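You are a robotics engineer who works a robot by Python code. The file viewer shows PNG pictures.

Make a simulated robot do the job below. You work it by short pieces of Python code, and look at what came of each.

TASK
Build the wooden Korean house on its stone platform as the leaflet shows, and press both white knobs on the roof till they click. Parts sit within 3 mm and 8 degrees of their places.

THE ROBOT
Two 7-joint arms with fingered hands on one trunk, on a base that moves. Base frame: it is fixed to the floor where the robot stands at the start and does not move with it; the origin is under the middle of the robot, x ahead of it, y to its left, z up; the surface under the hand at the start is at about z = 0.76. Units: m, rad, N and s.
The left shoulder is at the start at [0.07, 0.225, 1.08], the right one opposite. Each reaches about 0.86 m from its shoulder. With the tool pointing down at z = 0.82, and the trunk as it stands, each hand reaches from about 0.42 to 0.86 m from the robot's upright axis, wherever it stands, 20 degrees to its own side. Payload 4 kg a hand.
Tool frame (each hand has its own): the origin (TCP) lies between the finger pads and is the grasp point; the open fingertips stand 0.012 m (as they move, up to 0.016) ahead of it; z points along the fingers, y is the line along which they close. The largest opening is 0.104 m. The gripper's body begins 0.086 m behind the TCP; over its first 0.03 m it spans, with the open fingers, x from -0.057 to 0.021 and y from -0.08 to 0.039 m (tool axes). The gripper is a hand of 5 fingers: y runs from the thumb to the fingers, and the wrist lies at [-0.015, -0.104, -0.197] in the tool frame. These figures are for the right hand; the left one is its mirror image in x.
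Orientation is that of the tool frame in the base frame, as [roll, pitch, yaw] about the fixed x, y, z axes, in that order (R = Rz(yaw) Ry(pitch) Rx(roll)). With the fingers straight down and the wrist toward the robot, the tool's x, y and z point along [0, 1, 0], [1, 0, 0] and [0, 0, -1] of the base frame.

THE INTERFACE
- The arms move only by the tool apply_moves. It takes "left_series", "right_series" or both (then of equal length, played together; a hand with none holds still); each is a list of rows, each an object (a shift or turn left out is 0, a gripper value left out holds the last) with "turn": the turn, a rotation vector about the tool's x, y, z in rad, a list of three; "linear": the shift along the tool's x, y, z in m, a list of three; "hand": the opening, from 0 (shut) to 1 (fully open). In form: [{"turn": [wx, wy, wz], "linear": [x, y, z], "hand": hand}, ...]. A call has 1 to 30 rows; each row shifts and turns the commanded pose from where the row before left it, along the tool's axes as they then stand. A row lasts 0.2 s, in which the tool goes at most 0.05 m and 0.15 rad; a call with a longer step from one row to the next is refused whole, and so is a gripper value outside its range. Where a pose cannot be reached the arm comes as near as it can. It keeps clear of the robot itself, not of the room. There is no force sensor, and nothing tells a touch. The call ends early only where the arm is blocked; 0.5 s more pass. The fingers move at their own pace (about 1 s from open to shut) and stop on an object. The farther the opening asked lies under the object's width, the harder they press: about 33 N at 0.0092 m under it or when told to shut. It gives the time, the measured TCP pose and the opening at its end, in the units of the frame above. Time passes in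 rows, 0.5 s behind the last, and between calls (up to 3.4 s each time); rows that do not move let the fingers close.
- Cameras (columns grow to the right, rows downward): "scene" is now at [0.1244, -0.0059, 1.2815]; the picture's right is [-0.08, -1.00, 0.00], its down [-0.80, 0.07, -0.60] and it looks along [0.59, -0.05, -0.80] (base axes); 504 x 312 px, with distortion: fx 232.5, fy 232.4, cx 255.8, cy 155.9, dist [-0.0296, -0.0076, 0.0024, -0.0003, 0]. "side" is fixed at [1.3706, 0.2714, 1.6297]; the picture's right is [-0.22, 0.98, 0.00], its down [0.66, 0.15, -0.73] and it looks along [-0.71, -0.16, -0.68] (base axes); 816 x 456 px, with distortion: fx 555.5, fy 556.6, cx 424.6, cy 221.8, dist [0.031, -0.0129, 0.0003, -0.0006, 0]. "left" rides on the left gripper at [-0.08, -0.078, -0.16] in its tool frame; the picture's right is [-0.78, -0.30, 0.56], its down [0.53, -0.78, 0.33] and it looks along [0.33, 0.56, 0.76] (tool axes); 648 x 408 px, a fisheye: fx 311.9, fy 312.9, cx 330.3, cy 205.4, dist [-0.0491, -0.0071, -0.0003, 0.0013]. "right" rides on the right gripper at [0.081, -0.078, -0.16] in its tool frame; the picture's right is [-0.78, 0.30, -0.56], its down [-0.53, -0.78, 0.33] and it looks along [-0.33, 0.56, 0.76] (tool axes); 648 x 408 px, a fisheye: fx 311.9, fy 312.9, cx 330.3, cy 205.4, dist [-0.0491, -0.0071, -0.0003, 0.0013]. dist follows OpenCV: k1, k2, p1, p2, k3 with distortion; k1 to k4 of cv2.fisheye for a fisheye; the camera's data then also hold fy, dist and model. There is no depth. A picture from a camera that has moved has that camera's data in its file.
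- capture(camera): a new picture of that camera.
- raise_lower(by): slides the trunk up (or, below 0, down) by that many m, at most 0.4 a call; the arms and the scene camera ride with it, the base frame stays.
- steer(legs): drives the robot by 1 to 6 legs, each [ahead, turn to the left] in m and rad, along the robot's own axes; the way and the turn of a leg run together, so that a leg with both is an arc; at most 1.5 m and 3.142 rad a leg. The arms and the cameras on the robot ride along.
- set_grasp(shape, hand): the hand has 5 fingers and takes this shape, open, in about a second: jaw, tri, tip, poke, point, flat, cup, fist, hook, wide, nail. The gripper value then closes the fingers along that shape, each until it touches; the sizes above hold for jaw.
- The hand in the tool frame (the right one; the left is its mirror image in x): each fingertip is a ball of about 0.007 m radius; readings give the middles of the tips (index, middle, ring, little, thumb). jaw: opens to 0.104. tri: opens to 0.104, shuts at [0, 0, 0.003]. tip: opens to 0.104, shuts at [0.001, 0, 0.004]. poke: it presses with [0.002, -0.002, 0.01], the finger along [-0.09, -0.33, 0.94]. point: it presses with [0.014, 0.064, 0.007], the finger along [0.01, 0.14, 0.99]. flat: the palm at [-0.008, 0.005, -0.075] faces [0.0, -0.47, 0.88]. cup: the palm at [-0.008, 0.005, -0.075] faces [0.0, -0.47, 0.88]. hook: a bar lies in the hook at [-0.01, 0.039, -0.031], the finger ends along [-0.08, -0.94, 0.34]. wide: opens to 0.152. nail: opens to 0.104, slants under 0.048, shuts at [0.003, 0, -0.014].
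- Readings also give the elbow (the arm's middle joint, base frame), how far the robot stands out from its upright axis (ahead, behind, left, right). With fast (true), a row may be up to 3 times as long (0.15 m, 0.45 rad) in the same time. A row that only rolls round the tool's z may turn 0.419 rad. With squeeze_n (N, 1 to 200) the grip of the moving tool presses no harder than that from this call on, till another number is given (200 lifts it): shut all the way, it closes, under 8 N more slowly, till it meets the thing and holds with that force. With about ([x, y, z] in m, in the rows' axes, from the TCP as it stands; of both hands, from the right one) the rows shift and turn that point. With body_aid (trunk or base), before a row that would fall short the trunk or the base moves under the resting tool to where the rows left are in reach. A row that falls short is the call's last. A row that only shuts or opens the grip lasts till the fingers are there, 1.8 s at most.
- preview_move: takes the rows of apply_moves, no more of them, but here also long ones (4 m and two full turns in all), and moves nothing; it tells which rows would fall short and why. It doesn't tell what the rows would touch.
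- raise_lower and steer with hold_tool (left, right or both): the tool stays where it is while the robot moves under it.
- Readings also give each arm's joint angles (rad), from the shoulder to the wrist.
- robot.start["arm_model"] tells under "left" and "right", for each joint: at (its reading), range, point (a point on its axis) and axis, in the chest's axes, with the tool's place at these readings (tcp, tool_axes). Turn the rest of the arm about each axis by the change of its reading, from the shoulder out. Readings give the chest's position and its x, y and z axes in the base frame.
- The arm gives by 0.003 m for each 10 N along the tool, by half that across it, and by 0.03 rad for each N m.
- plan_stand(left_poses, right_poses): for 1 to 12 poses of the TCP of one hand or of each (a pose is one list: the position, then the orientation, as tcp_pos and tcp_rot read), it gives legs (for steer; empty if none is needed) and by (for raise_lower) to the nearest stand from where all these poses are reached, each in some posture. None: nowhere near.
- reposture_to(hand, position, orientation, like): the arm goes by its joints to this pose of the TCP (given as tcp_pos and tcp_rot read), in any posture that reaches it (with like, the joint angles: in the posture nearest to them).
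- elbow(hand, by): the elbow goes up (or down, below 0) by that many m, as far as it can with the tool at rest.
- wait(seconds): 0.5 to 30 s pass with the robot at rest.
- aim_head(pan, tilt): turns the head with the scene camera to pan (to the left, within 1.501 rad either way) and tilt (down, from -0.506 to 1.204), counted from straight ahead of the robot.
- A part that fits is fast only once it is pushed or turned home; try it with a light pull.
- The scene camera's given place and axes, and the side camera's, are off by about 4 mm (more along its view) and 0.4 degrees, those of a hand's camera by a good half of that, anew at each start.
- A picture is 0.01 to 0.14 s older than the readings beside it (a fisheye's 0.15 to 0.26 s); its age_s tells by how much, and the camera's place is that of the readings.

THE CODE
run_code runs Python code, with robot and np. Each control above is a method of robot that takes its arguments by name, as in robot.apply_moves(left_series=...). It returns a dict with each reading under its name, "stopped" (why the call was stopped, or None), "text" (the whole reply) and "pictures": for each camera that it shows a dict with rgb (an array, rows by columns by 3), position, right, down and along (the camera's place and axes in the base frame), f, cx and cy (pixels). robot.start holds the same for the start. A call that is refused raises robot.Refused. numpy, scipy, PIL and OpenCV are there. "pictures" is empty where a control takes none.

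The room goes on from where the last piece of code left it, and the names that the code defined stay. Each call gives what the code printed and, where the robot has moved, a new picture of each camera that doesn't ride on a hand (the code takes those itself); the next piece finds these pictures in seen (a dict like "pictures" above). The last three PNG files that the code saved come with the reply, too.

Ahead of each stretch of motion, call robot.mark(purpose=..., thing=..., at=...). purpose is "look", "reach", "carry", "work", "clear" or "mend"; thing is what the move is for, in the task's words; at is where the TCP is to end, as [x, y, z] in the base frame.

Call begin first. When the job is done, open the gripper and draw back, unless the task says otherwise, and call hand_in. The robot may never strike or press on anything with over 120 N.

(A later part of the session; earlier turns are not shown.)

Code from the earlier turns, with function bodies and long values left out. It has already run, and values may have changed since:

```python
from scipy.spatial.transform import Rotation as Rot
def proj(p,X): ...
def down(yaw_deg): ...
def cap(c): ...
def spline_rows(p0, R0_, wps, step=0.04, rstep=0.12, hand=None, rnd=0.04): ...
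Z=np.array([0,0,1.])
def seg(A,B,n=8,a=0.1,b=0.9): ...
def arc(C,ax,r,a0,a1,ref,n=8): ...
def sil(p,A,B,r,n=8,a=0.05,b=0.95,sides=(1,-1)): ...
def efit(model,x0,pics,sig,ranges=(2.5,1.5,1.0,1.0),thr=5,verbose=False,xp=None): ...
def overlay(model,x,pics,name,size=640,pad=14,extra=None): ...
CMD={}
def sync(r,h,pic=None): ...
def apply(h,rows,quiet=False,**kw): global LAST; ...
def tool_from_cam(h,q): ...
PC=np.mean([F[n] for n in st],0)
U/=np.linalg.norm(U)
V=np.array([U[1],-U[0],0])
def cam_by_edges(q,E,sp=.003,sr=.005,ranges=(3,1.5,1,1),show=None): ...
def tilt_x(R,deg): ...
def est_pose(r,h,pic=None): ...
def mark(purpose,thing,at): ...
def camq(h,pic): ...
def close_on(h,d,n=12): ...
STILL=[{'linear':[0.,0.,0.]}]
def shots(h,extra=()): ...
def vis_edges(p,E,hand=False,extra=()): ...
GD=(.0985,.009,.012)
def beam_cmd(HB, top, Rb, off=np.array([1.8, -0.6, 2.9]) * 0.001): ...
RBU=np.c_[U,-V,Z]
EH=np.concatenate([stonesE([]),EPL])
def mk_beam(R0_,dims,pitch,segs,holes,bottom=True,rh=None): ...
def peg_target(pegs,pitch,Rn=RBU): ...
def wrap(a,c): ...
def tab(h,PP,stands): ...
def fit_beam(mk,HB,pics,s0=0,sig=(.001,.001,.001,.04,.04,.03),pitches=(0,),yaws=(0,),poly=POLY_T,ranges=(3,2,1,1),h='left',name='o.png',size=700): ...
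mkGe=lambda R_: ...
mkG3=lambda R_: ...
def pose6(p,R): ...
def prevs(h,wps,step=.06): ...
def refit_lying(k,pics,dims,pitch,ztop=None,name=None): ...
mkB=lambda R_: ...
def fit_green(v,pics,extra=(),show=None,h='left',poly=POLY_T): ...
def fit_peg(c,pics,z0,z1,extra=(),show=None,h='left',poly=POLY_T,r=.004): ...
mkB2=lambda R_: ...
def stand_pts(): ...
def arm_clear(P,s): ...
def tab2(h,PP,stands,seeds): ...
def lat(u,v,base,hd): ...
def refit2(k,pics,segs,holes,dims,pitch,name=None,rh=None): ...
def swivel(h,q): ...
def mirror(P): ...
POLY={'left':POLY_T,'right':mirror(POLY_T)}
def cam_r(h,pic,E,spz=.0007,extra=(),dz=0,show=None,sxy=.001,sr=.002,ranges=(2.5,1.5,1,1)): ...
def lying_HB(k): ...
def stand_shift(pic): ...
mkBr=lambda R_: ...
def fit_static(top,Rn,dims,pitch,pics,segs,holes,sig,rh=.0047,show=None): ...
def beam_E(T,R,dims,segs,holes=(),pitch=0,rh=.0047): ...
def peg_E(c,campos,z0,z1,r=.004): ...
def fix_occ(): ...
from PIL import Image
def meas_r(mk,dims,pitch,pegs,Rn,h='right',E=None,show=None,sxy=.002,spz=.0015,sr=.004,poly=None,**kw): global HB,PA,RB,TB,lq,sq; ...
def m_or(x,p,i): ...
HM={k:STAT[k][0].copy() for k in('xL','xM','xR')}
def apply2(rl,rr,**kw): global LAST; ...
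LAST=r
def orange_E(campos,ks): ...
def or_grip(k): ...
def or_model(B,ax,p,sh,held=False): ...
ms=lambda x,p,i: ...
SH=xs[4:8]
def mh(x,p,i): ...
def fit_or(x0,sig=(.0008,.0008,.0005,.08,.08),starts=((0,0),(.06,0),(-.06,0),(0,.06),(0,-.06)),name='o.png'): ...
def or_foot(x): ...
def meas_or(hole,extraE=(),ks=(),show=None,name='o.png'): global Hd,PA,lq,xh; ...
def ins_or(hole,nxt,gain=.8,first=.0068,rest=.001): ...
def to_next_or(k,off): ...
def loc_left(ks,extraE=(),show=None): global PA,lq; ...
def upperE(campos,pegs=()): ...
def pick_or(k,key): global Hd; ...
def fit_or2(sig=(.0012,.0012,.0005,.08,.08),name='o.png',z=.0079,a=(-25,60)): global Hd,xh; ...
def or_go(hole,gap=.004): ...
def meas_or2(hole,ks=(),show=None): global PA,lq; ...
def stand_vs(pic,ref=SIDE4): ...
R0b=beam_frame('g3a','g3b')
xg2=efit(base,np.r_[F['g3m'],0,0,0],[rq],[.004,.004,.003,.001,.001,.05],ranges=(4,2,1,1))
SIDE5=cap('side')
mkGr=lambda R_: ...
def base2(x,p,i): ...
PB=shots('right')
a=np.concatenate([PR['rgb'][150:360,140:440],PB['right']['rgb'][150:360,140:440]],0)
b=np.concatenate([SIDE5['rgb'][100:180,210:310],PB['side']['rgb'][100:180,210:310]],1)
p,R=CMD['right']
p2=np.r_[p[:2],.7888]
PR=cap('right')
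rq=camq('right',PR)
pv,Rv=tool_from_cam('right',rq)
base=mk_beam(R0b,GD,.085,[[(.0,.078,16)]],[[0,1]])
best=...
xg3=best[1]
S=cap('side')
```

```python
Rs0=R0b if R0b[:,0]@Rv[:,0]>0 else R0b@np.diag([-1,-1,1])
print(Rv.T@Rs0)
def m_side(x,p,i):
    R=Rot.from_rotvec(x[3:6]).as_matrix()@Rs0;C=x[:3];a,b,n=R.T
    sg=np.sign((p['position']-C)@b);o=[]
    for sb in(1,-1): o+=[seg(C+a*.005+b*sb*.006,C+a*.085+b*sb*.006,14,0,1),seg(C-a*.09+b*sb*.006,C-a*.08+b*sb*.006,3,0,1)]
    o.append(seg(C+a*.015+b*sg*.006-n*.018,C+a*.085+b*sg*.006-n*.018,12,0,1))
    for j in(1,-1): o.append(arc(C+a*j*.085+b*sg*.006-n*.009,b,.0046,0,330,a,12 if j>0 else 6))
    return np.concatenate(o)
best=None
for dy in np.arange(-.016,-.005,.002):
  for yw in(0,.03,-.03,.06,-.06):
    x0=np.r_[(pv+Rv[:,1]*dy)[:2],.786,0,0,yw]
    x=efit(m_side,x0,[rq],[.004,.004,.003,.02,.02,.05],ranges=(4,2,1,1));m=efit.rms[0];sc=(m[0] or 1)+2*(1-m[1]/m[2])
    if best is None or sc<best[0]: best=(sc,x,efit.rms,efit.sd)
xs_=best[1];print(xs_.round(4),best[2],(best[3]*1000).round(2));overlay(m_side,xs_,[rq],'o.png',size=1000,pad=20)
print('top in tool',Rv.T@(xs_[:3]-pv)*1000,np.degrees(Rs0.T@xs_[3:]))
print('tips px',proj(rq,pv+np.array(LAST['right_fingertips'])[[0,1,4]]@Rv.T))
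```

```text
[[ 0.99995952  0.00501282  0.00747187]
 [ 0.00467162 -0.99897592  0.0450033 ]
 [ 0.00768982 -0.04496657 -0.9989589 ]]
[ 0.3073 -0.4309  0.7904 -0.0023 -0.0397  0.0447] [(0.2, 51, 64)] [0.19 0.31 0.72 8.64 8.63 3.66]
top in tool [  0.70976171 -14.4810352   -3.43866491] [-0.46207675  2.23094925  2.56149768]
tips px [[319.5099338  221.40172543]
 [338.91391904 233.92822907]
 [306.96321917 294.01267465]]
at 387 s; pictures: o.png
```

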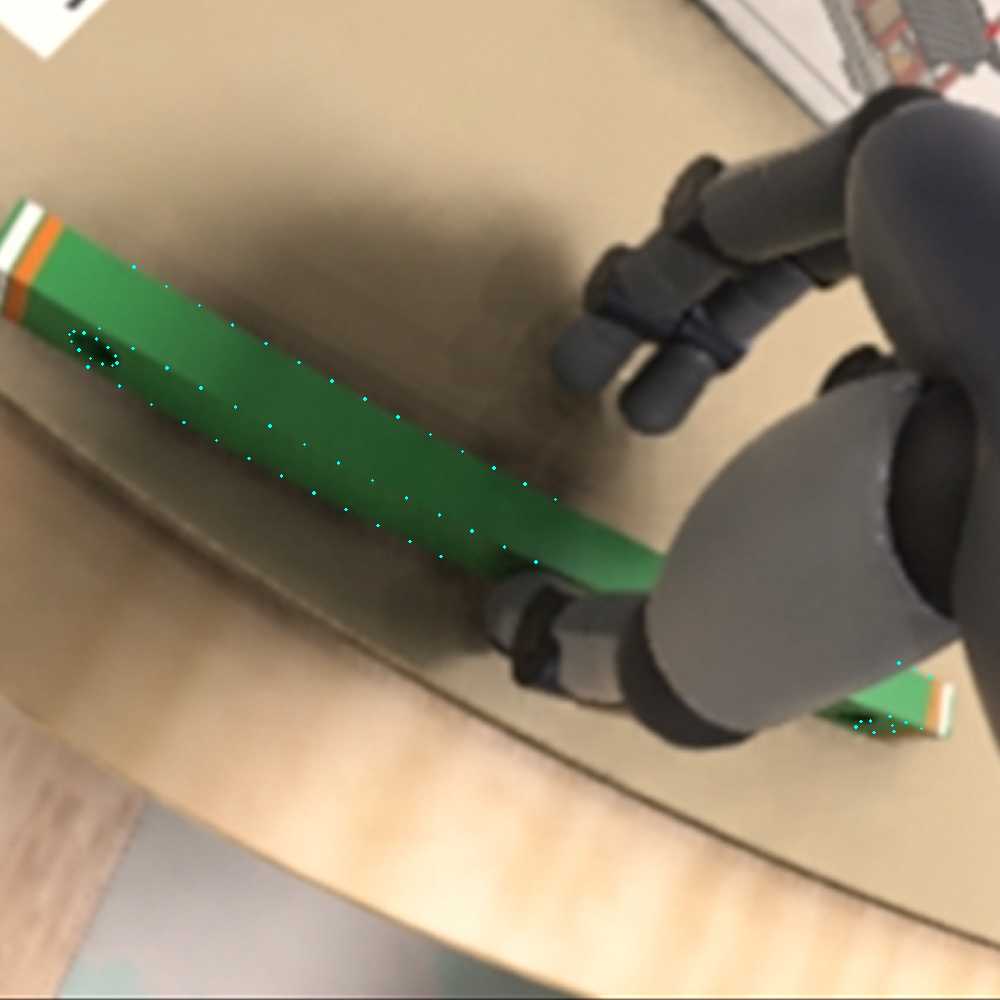

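```python
PB=shots('right');rq=camq('right',PB['right']);s=camq('side',PB['side']);sq=cam_by_edges(s,vis_edges(s,EH,False,[]),sp=.001,sr=.0005)
print(np.abs(PB['right']['rgb'].astype(int)-PR['rgb']).mean())
a=np.concatenate([PR['rgb'][150:360,140:440],PB['right']['rgb'][150:360,140:440]],0);Image.fromarray(a).resize((1050,1470),Image.BICUBIC).save('a.png')
from PIL import ImageDraw
im=Image.fromarray(PB['side']['rgb'][115:175,225:295]).resize((1120,960),Image.BICUBIC);d=ImageDraw.Draw(im)
def boxpts(x):
    R=Rot.from_rotvec(x[3:6]).as_matrix()@Rs0;C=x[:3];a,b,n=R.T
    return np.concatenate([seg(C-a*.0985+b*sb*.006,C+a*.0985+b*sb*.006,30,0,1)[:,:3] for sb in(1,-1)]+[seg(C+a*.0985+b*.006,C+a*.0985-b*.006,4,0,1)[:,:3]])
xf=efit(m_side,np.r_[xs_[:2]+[.002,.003],.785,0,0,xs_[5]],[rq],[.004,.004,.0002,.001,.001,.05],ranges=(4,2,1,1));print(xf.round(4),efit.rms)
for x,col in((xs_,'cyan'),(xf,'red')):
    for u,v in proj(sq,boxpts(x)): u=(u-225+.5)*16;v=(v-115+.5)*16;d.ellipse([u-3,v-3,u+3,v+3],fill=col)
im.save('b.png');overlay(m_side,xf,[rq],'o.png',size=1000,pad=20)
```

```text
4.905702816105866
[ 0.3087 -0.4278  0.785  -0.     -0.0001  0.0485] [(0.11, 15, 64)]
at 387 s; pictures: a.png, b.png, o.png
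```

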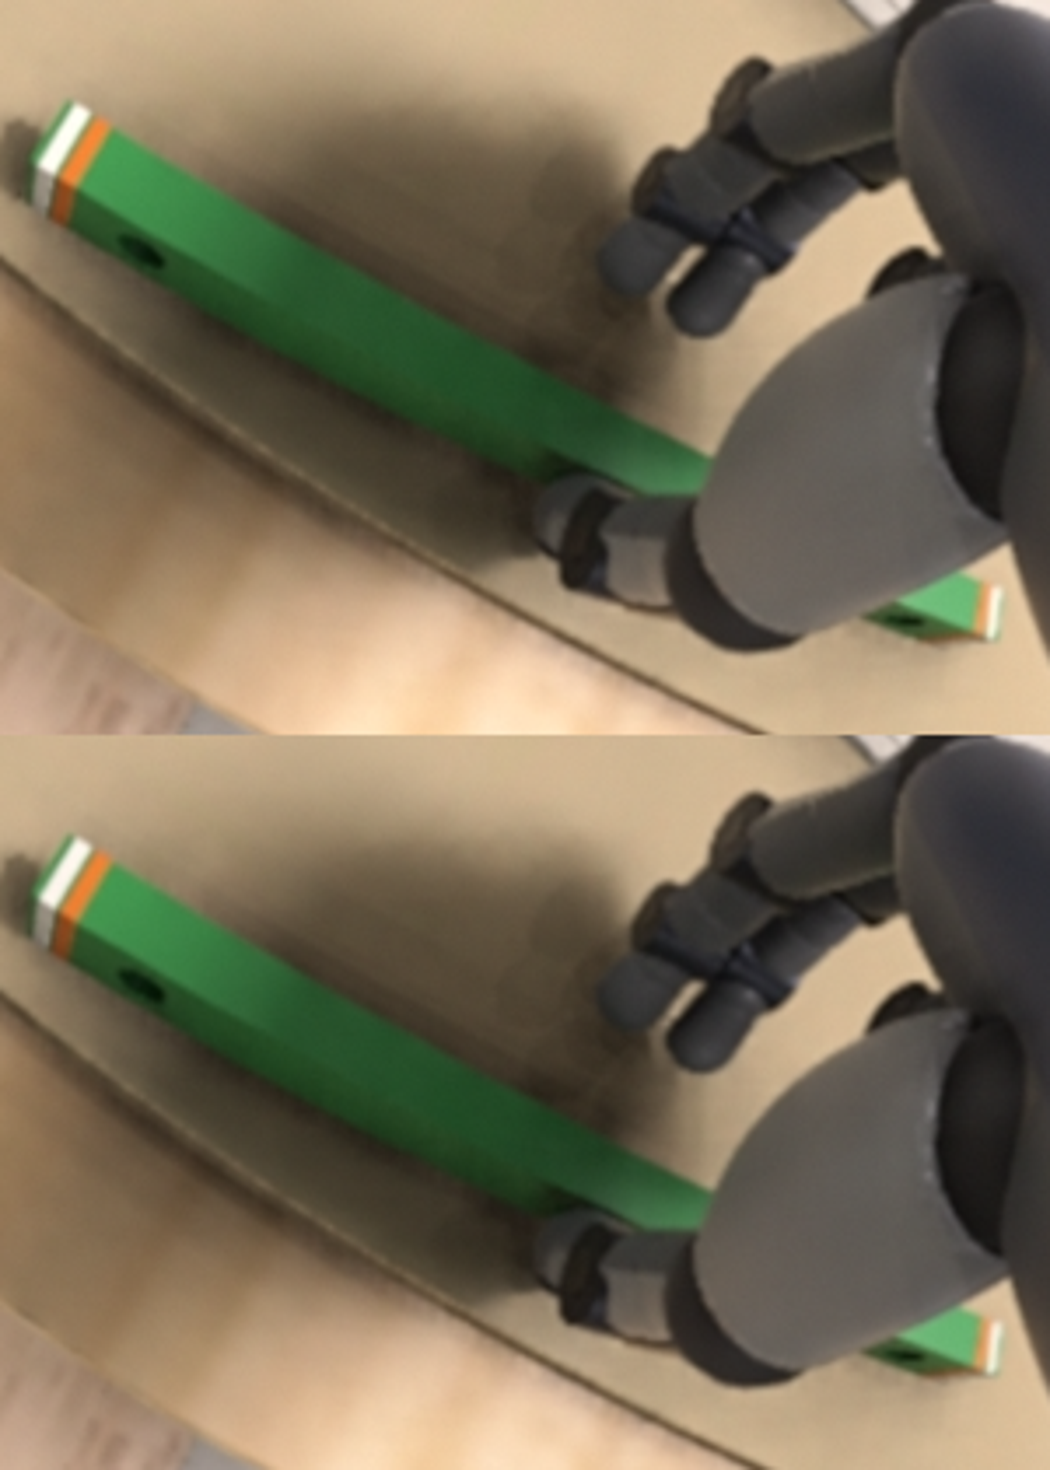

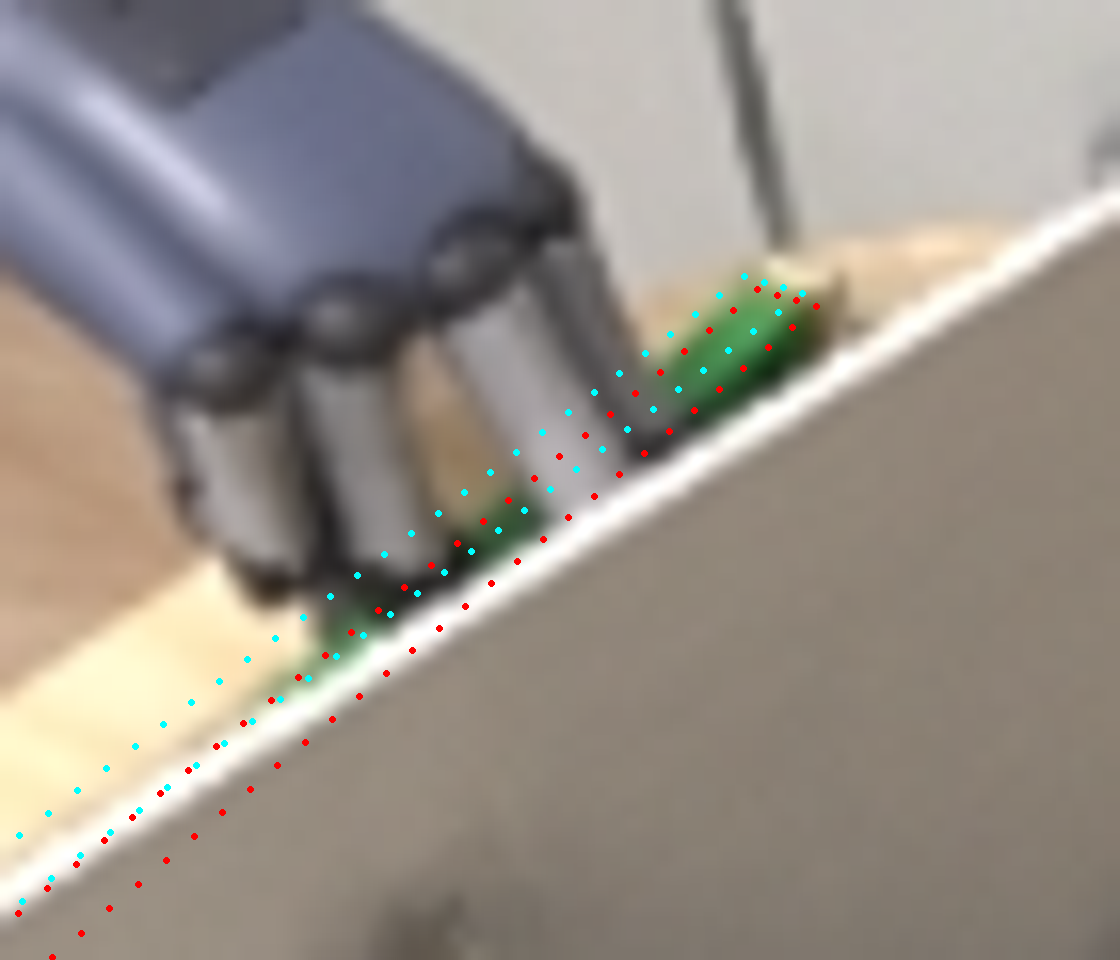

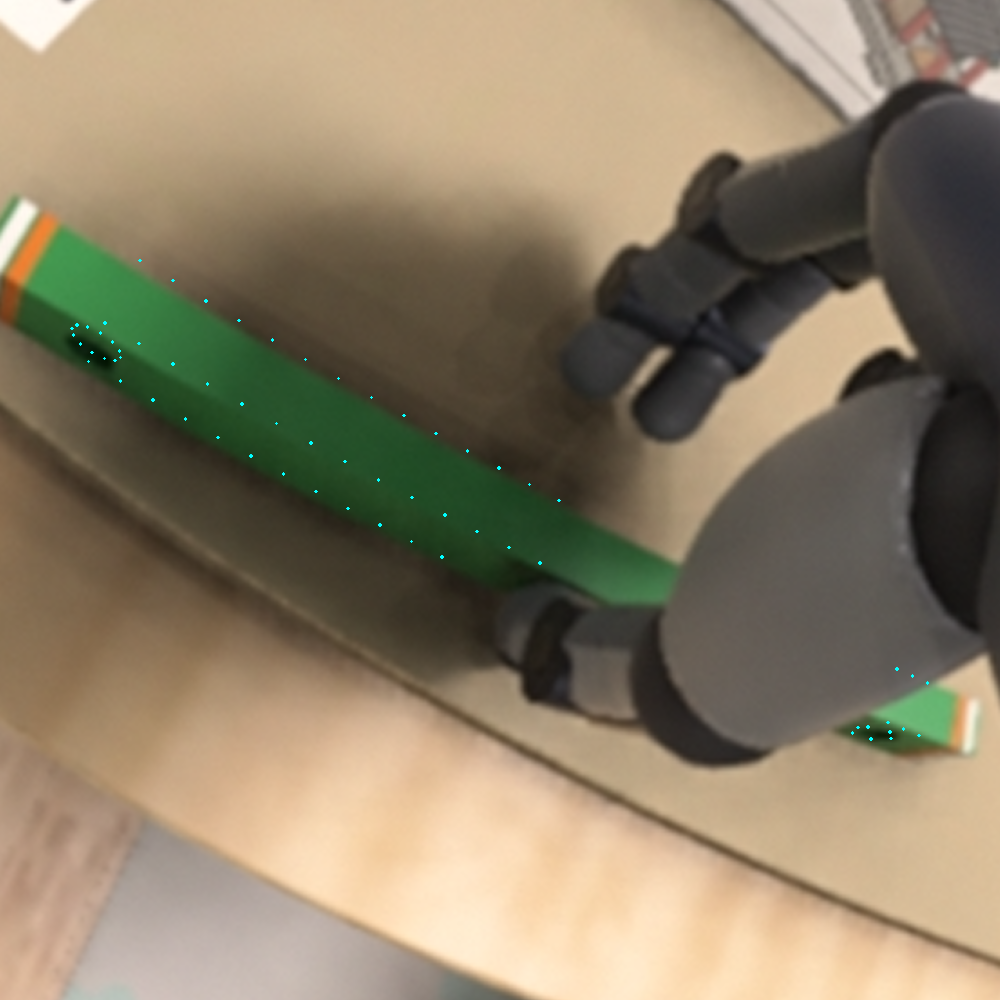

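```python
p,R=CMD['right'];ey=R[:,1].copy();ey[2]=0;ey/=np.linalg.norm(ey)
steps=[(.003,.002),(.004,.0025),(.004,.002),(.004,.002)]
mark('mend','green ridge beam',p+ey*.015+Z*.0085)
r=apply('right',[{'linear':[float(v) for v in R.T@(ey*a+Z*b)]} for a,b in steps]+STILL)
PR=cap('right');rq=camq('right',PR);pv,Rv=tool_from_cam('right',rq)
Image.fromarray(PR['rgb'][130:390,110:460]).resize((1400,1040),Image.BICUBIC).save('a.png')
```

```text
t 388.4 cmd [ 0.316  -0.4027  0.7973] dev(mm) [ 0.6  0.3 -0.8] rot(mrad) [-6.  6.  4.] open 0.0328 stopped None q [-0.96, 0.16, 1.02, 1.41, 1.51, -1.58, -2.34]
at 388 s; pictures: scene, side, a.png
```

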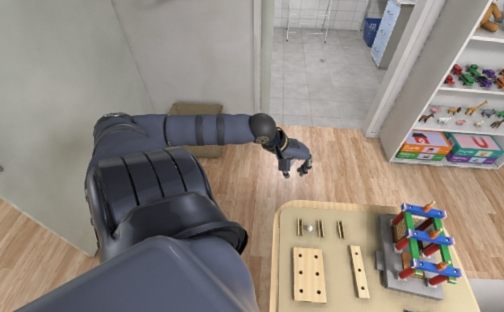

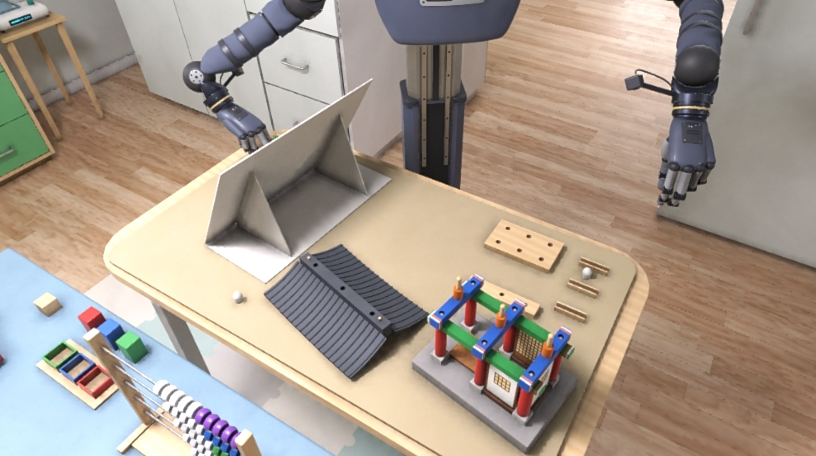

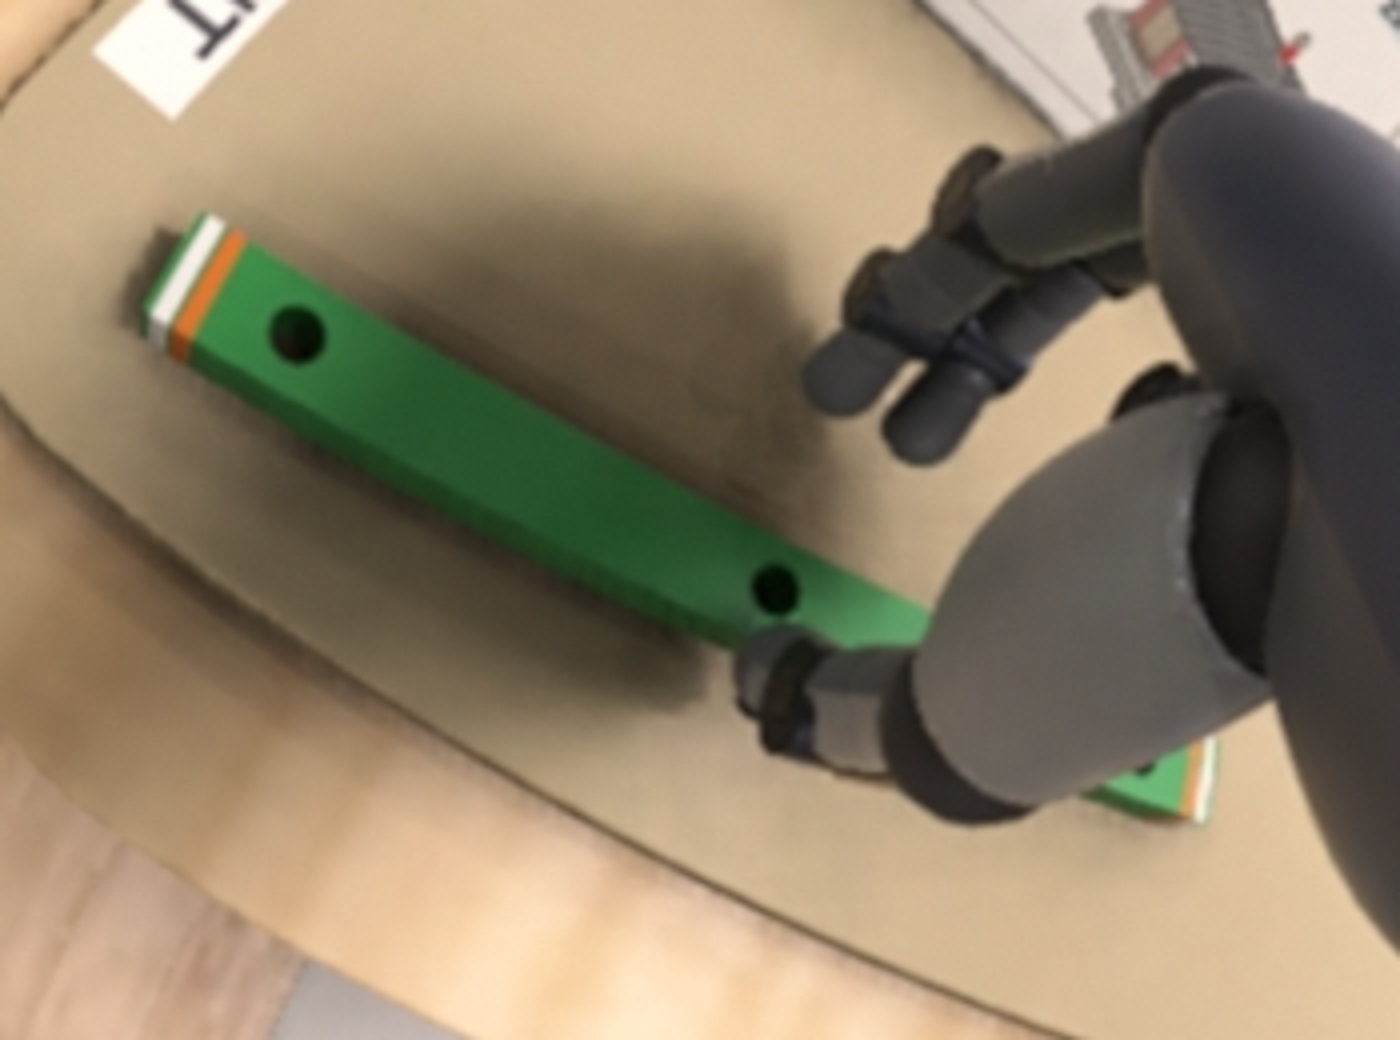

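```python
base=mk_beam(Rs0,GD,.085,[[(.0,.078,16)]],[[0,1]]);best=None
for dy in np.arange(-.022,-.002,.002):
  for yw in(0,.04,-.04):
    x0=np.r_[(pv+Rv[:,1]*dy)[:2],.781,0,0,yw]
    x=efit(base,x0,[rq],[.004,.004,.003,.001,.001,.05],ranges=(4,2,1,1));m=efit.rms[0];sc=(m[0] or 1)+2*(1-m[1]/m[2])
    if best is None or sc<best[0]: best=(sc,x,efit.rms,efit.sd)
xg3=best[1];print(xg3.round(4),best[2],(best[3]*1000).round(2));overlay(base,xg3,[rq],'o.png',size=600,pad=20)
print('beam top in tool',Rv.T@(xg3[:3]-pv)*1000,pv)
assert best[2][0][1]>62
Rg3=Rot.from_rotvec(xg3[3:]).as_matrix()@Rs0;yw=np.degrees(np.arctan2(-Rg3[0,0],Rg3[1,0]));print(yw)
p,R=CMD['right'];Rg=tilt_x(down(yw),-3);pg=np.r_[(p+xg3[:3]-pv)[:2],.784]
mark('mend','green ridge beam',pg)
r=apply('right',spline_rows(p,R,[(np.r_[pg[:2],p[2]],Rg)],step=.007,rstep=.03,rnd=0)+spline_rows(np.r_[pg[:2],p[2]],Rg,[(pg,Rg)],step=.005,rnd=0)+STILL)
PR=cap('right');rq=camq('right',PR);pv,Rv=tool_from_cam('right',rq)
xg4=efit(base,xg3,[rq],[.004,.004,.003,.001,.001,.05],ranges=(4,2,1,1));print(xg4.round(4),efit.rms,'beam top in tool',Rv.T@(xg4[:3]-pv)*1000,r['right_fingertips'])
Image.fromarray(PR['rgb'][130:390,110:460]).resize((1050,780),Image.BICUBIC).save('a.png')
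```

```text
[ 0.312  -0.4121  0.7821  0.      0.0001  0.068 ] [(0.19, 71, 72)] [0.08 0.12 0.25 1.   1.   1.4 ]
beam top in tool [  0.64233448 -11.86351334  13.88065588] [ 0.31558564 -0.40144977  0.79653287]
78.845262346417
t 389.9 cmd [ 0.3125 -0.4134  0.784 ] dev(mm) [ 0.5  0.8 -0.8] rot(mrad) [-4.  3.  0.] open 0.0328 stopped None q [-0.94, 0.21, 0.99, 1.32, 1.49, -1.59, -2.42]
[ 0.3127 -0.4157  0.7828  0.      0.0001  0.0103] [(0.26, 27, 72)] beam top in tool [ 0.56327421 -1.43194608 -0.009896  ] [[0.0086, 0.0239, 0.0038], [-0.0083, 0.0244, 0.0043], [-0.0256, -0.0075, -0.0544], [-0.0362, -0.0076, -0.0623], [-0.0007, -0.0246, 0.0032]]
at 390 s; pictures: scene, side, o.png, a.png
```

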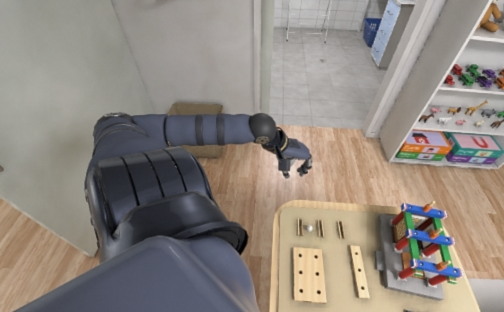

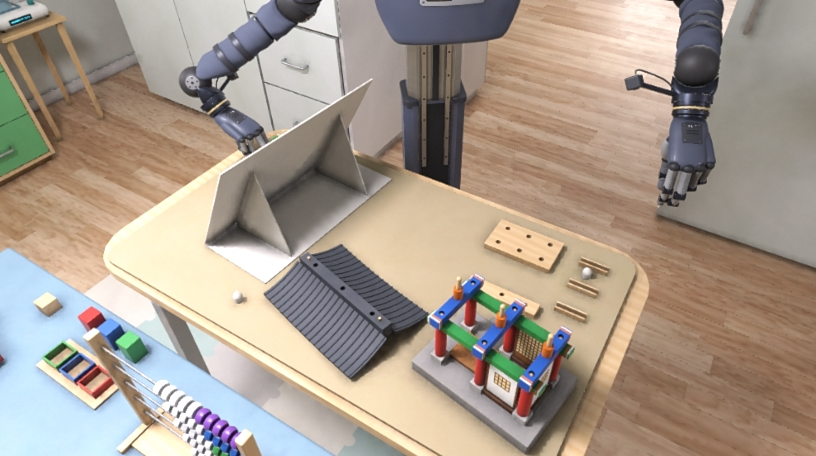

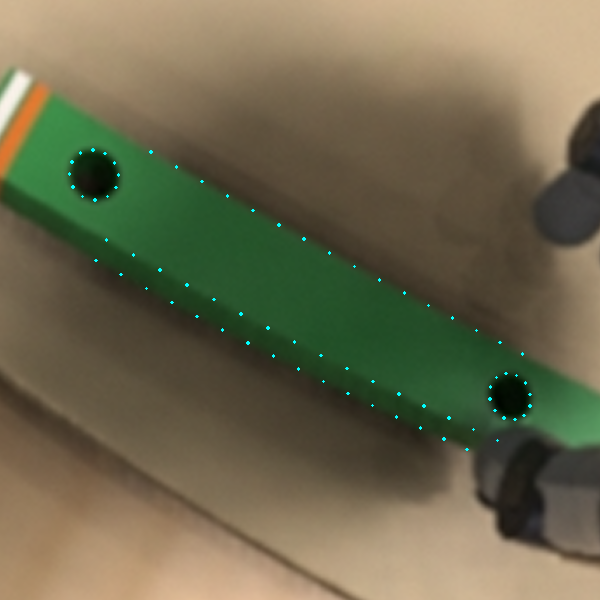

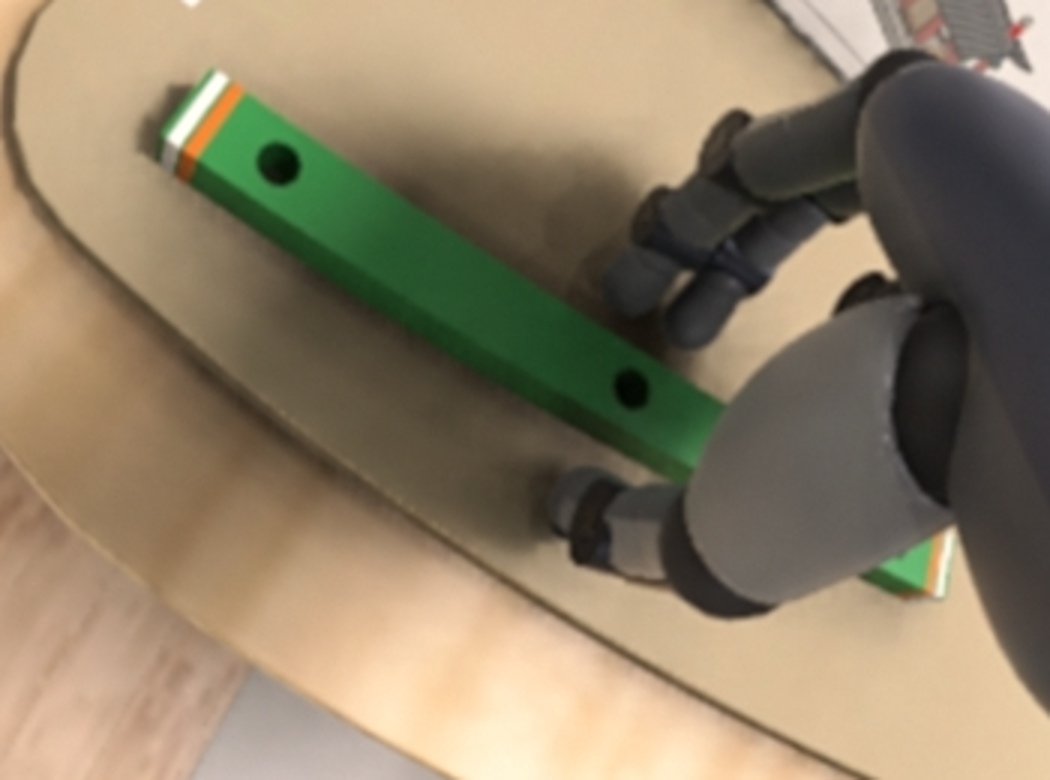

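```python
best=None
for dy in np.arange(-.004,.0041,.002):
  for dz in(-.002,0,.002):
    x=efit(base,xg3+np.r_[Rv[:,1]*dy+Z*dz,0,0,0],[rq],[.004,.004,.003,.001,.001,.05],ranges=(4,2,1,1));m=efit.rms[0];sc=(m[0] or 1)+2*(1-m[1]/m[2])
    if best is None or sc<best[0]: best=(sc,x,efit.rms,efit.sd)
xg4=best[1];print(xg4.round(4),best[2],'beam top in tool',Rv.T@(xg4[:3]-pv)*1000);overlay(base,xg4,[rq],'o.png',size=600,pad=20)
Rg4=Rot.from_rotvec(xg4[3:]).as_matrix()@Rs0;print(Rv.T@Rg4,pv,est_pose(LAST,'right')[0])
```

```text
[ 0.3136 -0.4149  0.7812  0.0001  0.0001  0.0676] [(0.11, 72, 72)] beam top in tool [-0.19968121 -0.59630149  1.61693626]
[[ 0.99999512  0.00036746  0.00310329]
 [ 0.00023005 -0.99902424  0.04416465]
 [ 0.00311649 -0.04416372 -0.99901945]] [ 0.31353195 -0.41437466  0.7828447 ] [ 0.31296557 -0.41257834  0.78315969]
at 390 s; pictures: o.png
```

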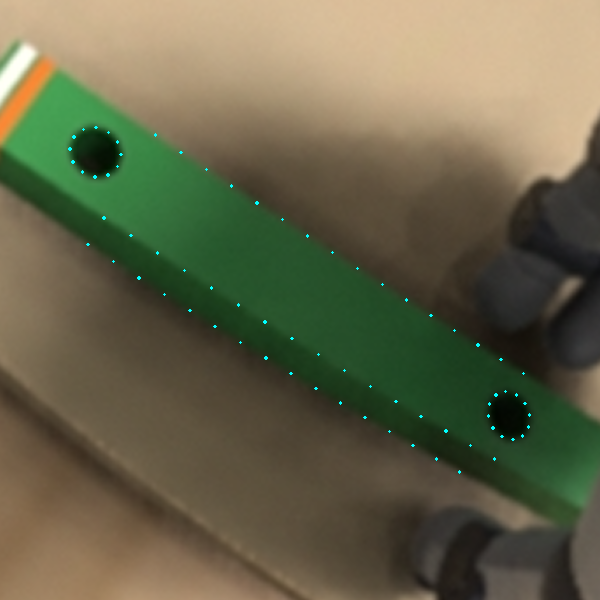

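```python
r=close_on('right',[0,0,.0011],n=16);t=np.array(r['right_fingertips']);wd=(t[0,1]+t[1,1])/2-t[4,1];print('tip spread',wd)
if wd>.0245:
    HB=(np.array([-.0002,-.0004,.0006]),Rv.T@Rg4)
    mark('carry','green ridge beam',np.r_[PC[:2],.995])
    p,R=CMD['right']
    r=apply('right',spline_rows(p,R,[(p+Z*.02,R)],step=.008,rnd=0)+STILL)
    PA=shots('right');Image.fromarray(PA['right']['rgb']).save('r.png')
    lq=camq('right',PA['right']);pv,Rv=tool_from_cam('right',lq)
    TB,RB=fit_beam(mkGr,HB,[lq],poly=POLY['right'],yaws=(0,-.03,.03),sig=(.0015,.0015,.001,.03,.03,.04))
    print(Rv.T@(TB-pv),np.degrees(Rot.from_matrix(HB[1].T@Rv.T@RB).as_rotvec()),r['right_fingertips'])
```

```text
t 391.9 cmd [ 0.3125 -0.4133  0.7829] dev(mm) [-0.7  0.9 -1.3] rot(mrad) [-7.  5. -1.] open 0.0138 stopped None q [-0.94, 0.21, 0.99, 1.32, 1.49, -1.58, -2.43]
  tips [[0.0084, 0.0125, 0.0047], [-0.0083, 0.0132, 0.0037], [-0.025, -0.0066, -0.0605], [-0.0357, -0.0076, -0.066], [0.0, -0.0145, 0.0026]] (array([-0.00046964,  0.00045278]), np.float64(0.014960151727111591))
tip spread 0.02735
t 393.1 cmd [ 0.3125 -0.4133  0.8029] dev(mm) [-0.4 -0.3 -0.8] rot(mrad) [-7.  5. -1.] open 0.0137 stopped None q [-0.97, 0.2, 1.01, 1.39, 1.51, -1.61, -2.39]
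beam fit [ 1.  -2.2  0.3] [0.53 0.01 0.57] [(0.19, 55, 64)] sd [ 0.1  0.2  0.3 12.3 14.4  8. ]
[-0.00158515 -0.00235489  0.00024922] [0.53402292 0.01376691 0.56642726] [[0.0084, 0.0125, 0.0047], [-0.0083, 0.0132, 0.0037], [-0.0249, -0.0037, -0.0663], [-0.0376, -0.0067, -0.0706], [0.0, -0.0145, 0.0026]]
at 393 s; pictures: scene, side, r.png, o.png
```

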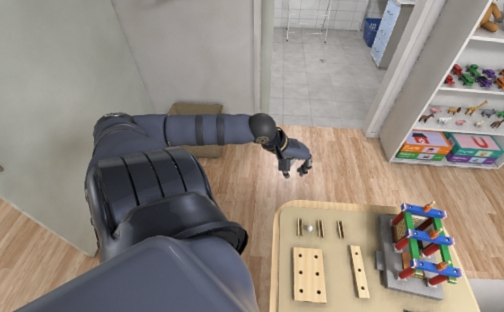

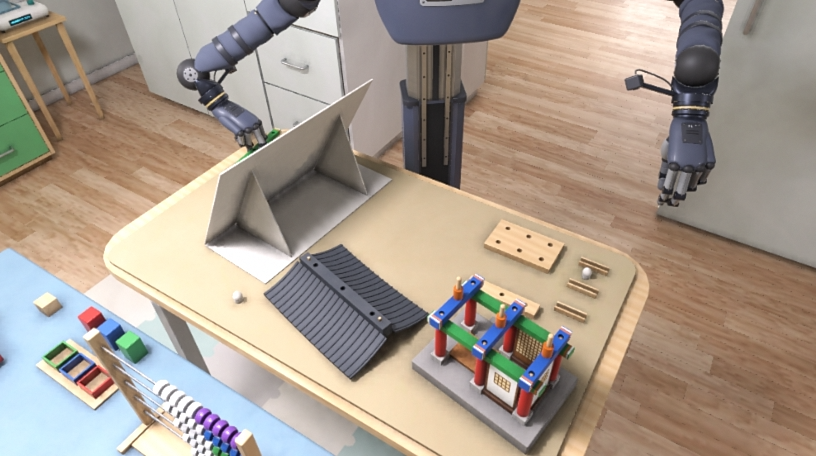

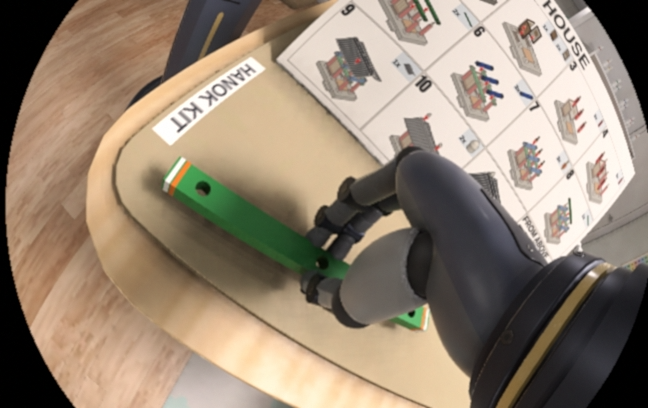

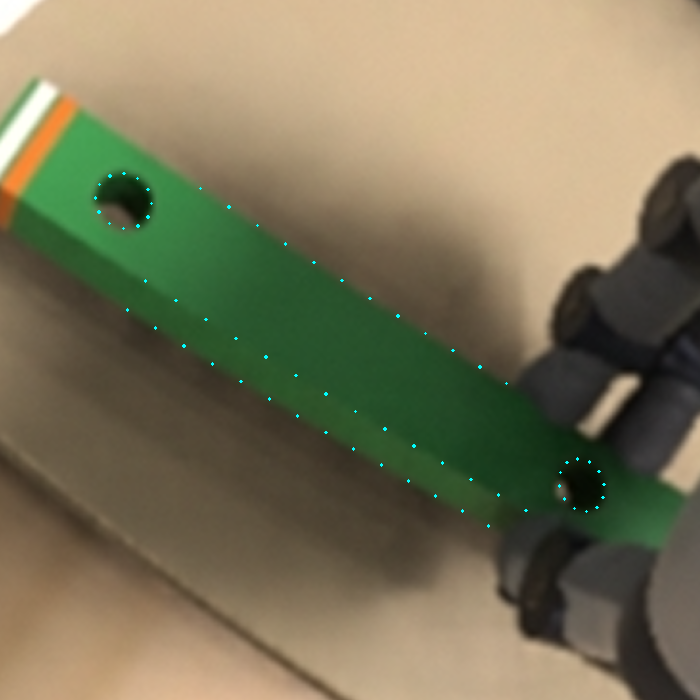

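```python
HB=(Rv.T@(TB-pv),Rv.T@RB)
s=camq('side',SIDE5);S5=cam_by_edges(s,vis_edges(s,EH,False,[]),sp=.001,sr=.0005);print(cam_by_edges.info)
keys=('xR','xM','xL')
def m_op(x,p,i): return np.concatenate([or_model(np.r_[x[2*k:2*k+2],x[6]],Z,p,SH) for k in range(3)])
x0=np.r_[np.array([HM[k][:2] for k in keys]).ravel(),.9174]
xp_=efit(m_op,x0,[S5],[.001]*6+[.0003],ranges=(2,1.5,1,1));print(((xp_-x0)*1000).round(2),efit.rms,(efit.sd*1000).round(2));overlay(m_op,xp_,[S5],'o.png',size=1000,pad=12)
for k in range(3): print(keys[k],((xp_[2*k:2*k+2]-PC[:2])@np.c_[U[:2],V[:2]]*1000).round(2),((HM[keys[k]][:2]-PC[:2])@np.c_[U[:2],V[:2]]*1000).round(2))
```

```text
cam shift [-0.  -0.1  0. ] turn [-0. -0. -0.] [(0.1, 91, 106)]
[-1.22  0.23 -1.08  0.09 -1.02  0.1   0.19] [(0.19, 164, 174)] [0.29 0.11 0.27 0.09 0.26 0.09 0.28]
xR [-85.35  -2.15] [-84.98  -0.96]
xM [-0.02 -1.18] [ 0.4  -0.19]
xL [84.44 -1.36] [84.84 -0.41]
at 393 s; pictures: o.png
```

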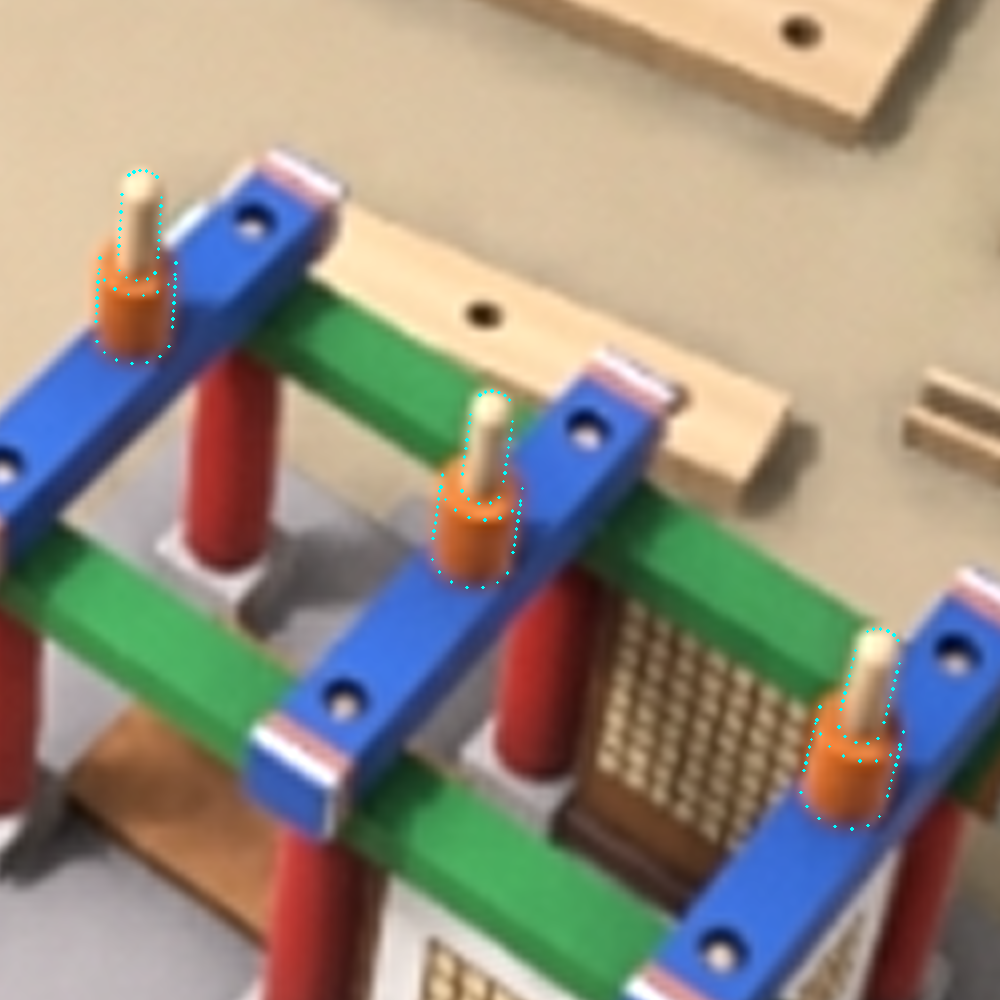

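```python
ZOT=.9174+SH[1]+SH[2];print(ZOT)
pegsO=[np.r_[(xp_[2*k:2*k+2]+HM[keys[k]][:2])/2,ZOT] for k in range(3)];cO,RtO=peg_target(pegsO,.085,RBU)
r=robot.raise_lower(by=.08);LAST=r;sync(r,'right');sync(r,'left');print(CMD['right'][0],r['chest position'],r['right_elbow'],r['stopped'])
pe,Re=beam_cmd(HB,cO+Z*(.012+.017),RtO,off=np.array([1.5,2.,0])*1e-3);print(pe,np.degrees(Rot.from_matrix(down(-28).T@Re).as_rotvec()))
p,R=CMD['right']
wps=[(p+np.array([.03,-.02,.05]),R),(np.array([.45,-.47,.99]),R),(np.array([.62,-.45,1.09]),tilt_x(down(74),-3)),(np.array([.78,-.22,1.12]),tilt_x(down(62),-3)),(np.array([.83,.02,1.11]),tilt_x(down(30),-3)),(pe+np.array([0,-.02,.065]),Re),(pe+Z*.02,Re)]
rowsC=spline_rows(p,R,wps,step=.045,rstep=.13,rnd=.04)+spline_rows(pe+Z*.02,Re,[(pe,Re)],step=.007,rnd=0)+STILL;print(len(rowsC))
prevs('right',wps+[(pe,Re)]);prevs('right',wps+[(pe,Re),(pe-Z*.045,Re)])
```

```text
0.9639793990718062
[ 0.31244844 -0.41442382  0.8799315 ] [0.2259, 0.0492, 1.4092] [0.1563, -0.3031, 1.2196] None
[0.81871617 0.26689476 0.99335955] [-3.0664676   0.17379698  0.75874956]
34
21 every row is in reach
22 every row is in reach
at 395 s; pictures: scene, side
```

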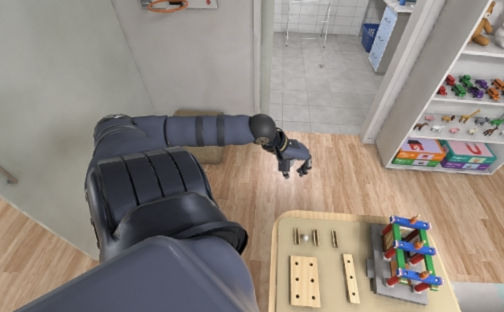

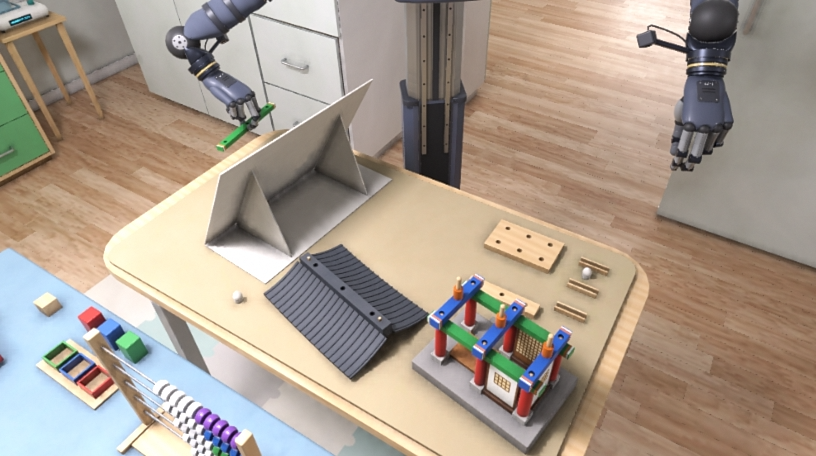

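```python
mark('carry','green ridge beam',pe)
r=apply('right',rowsC);print(r['right_elbow'],swivel('right',r['right_joint angles']))
def placed_E(campos,pg=pegsO):
    p={'position':campos};o=[]
    for q in pg:
        B=np.r_[q[:2],.9174];T=B+Z*SH[1];o+=[sil(p,B,T,SH[0],6,.15,.85),arc(B,Z,SH[0],-70,70,campos-B,6),sil(p,T,q,.004,6,.2,.8)]
    return np.concatenate(o)
c=camq('right',cap('right'))['position']
meas_r(mkGr,GD,.085,pegsO,RBU,E=np.concatenate([EH,upperE(c),placed_E(c)]),show='cam.png',yaws=(0,-.02,.02));stand_vs(PA['side'])
```

```text
t 401.2 cmd [0.8187 0.2669 1.0134] dev(mm) [-0.2 -0.   7.5] rot(mrad) [ 5. -9.  3.] open 0.0137 stopped None q [0.92, -0.18, -1.01, 0.88, -0.04, -1.66, 1.67]
t 402.3 cmd [0.8187 0.2669 0.9934] dev(mm) [-0.5  0.5  6.9] rot(mrad) [ 5. -7.  2.] open 0.0137 stopped None q [0.94, -0.17, -1.11, 0.82, 0.05, -1.6, 1.73]
[0.5941, 0.0254, 1.226] (np.float64(47.0), np.float64(0.11), array([ 0.48,  0.3 , -0.22]), array([ 0.27,  0.07, -0.18]))
right tcp shift [ 0.9  0.6 -1.4] turn [-3.8 -1.3 -4.4] [(0.29, 210, 254)]
side cam shift [-0.3 -0.2 -0. ] turn [-0.1  0.1 -0.1] [(0.1, 85, 103)]
tcp [0.8191 0.268  0.9988] minus cmd (mm) [0.4 1.1 5.4] [ 1.1 -7.4  1.4]
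beam fit [-0.2 -0.8 -1.5] [-1.94 -0.63  1.66] [(0.19, 61, 65), (0.15, 70, 72)] sd [0.1 0.1 0.1 3.2 5.9 0.9]
hole -1 off U,V (mm) -1.85 2.92 above peg top 19.7
hole 0 off U,V (mm) -2.24 -0.22 above peg top 20.9
hole 1 off U,V (mm) -1.73 -2.28 above peg top 22.2
roll,pitch,yaw deg [-2.29 -0.88  1.51]
stand px shift vs ref [([-0.5299999713897705, 1.8200000524520874], 0.636), ([-0.1599999964237213, 0.6200000047683716], 0.985), None, ([0.800000011920929, 1.2400000095367432], 0.943)]
at 402 s; pictures: scene, side, cam.png, o.png
```

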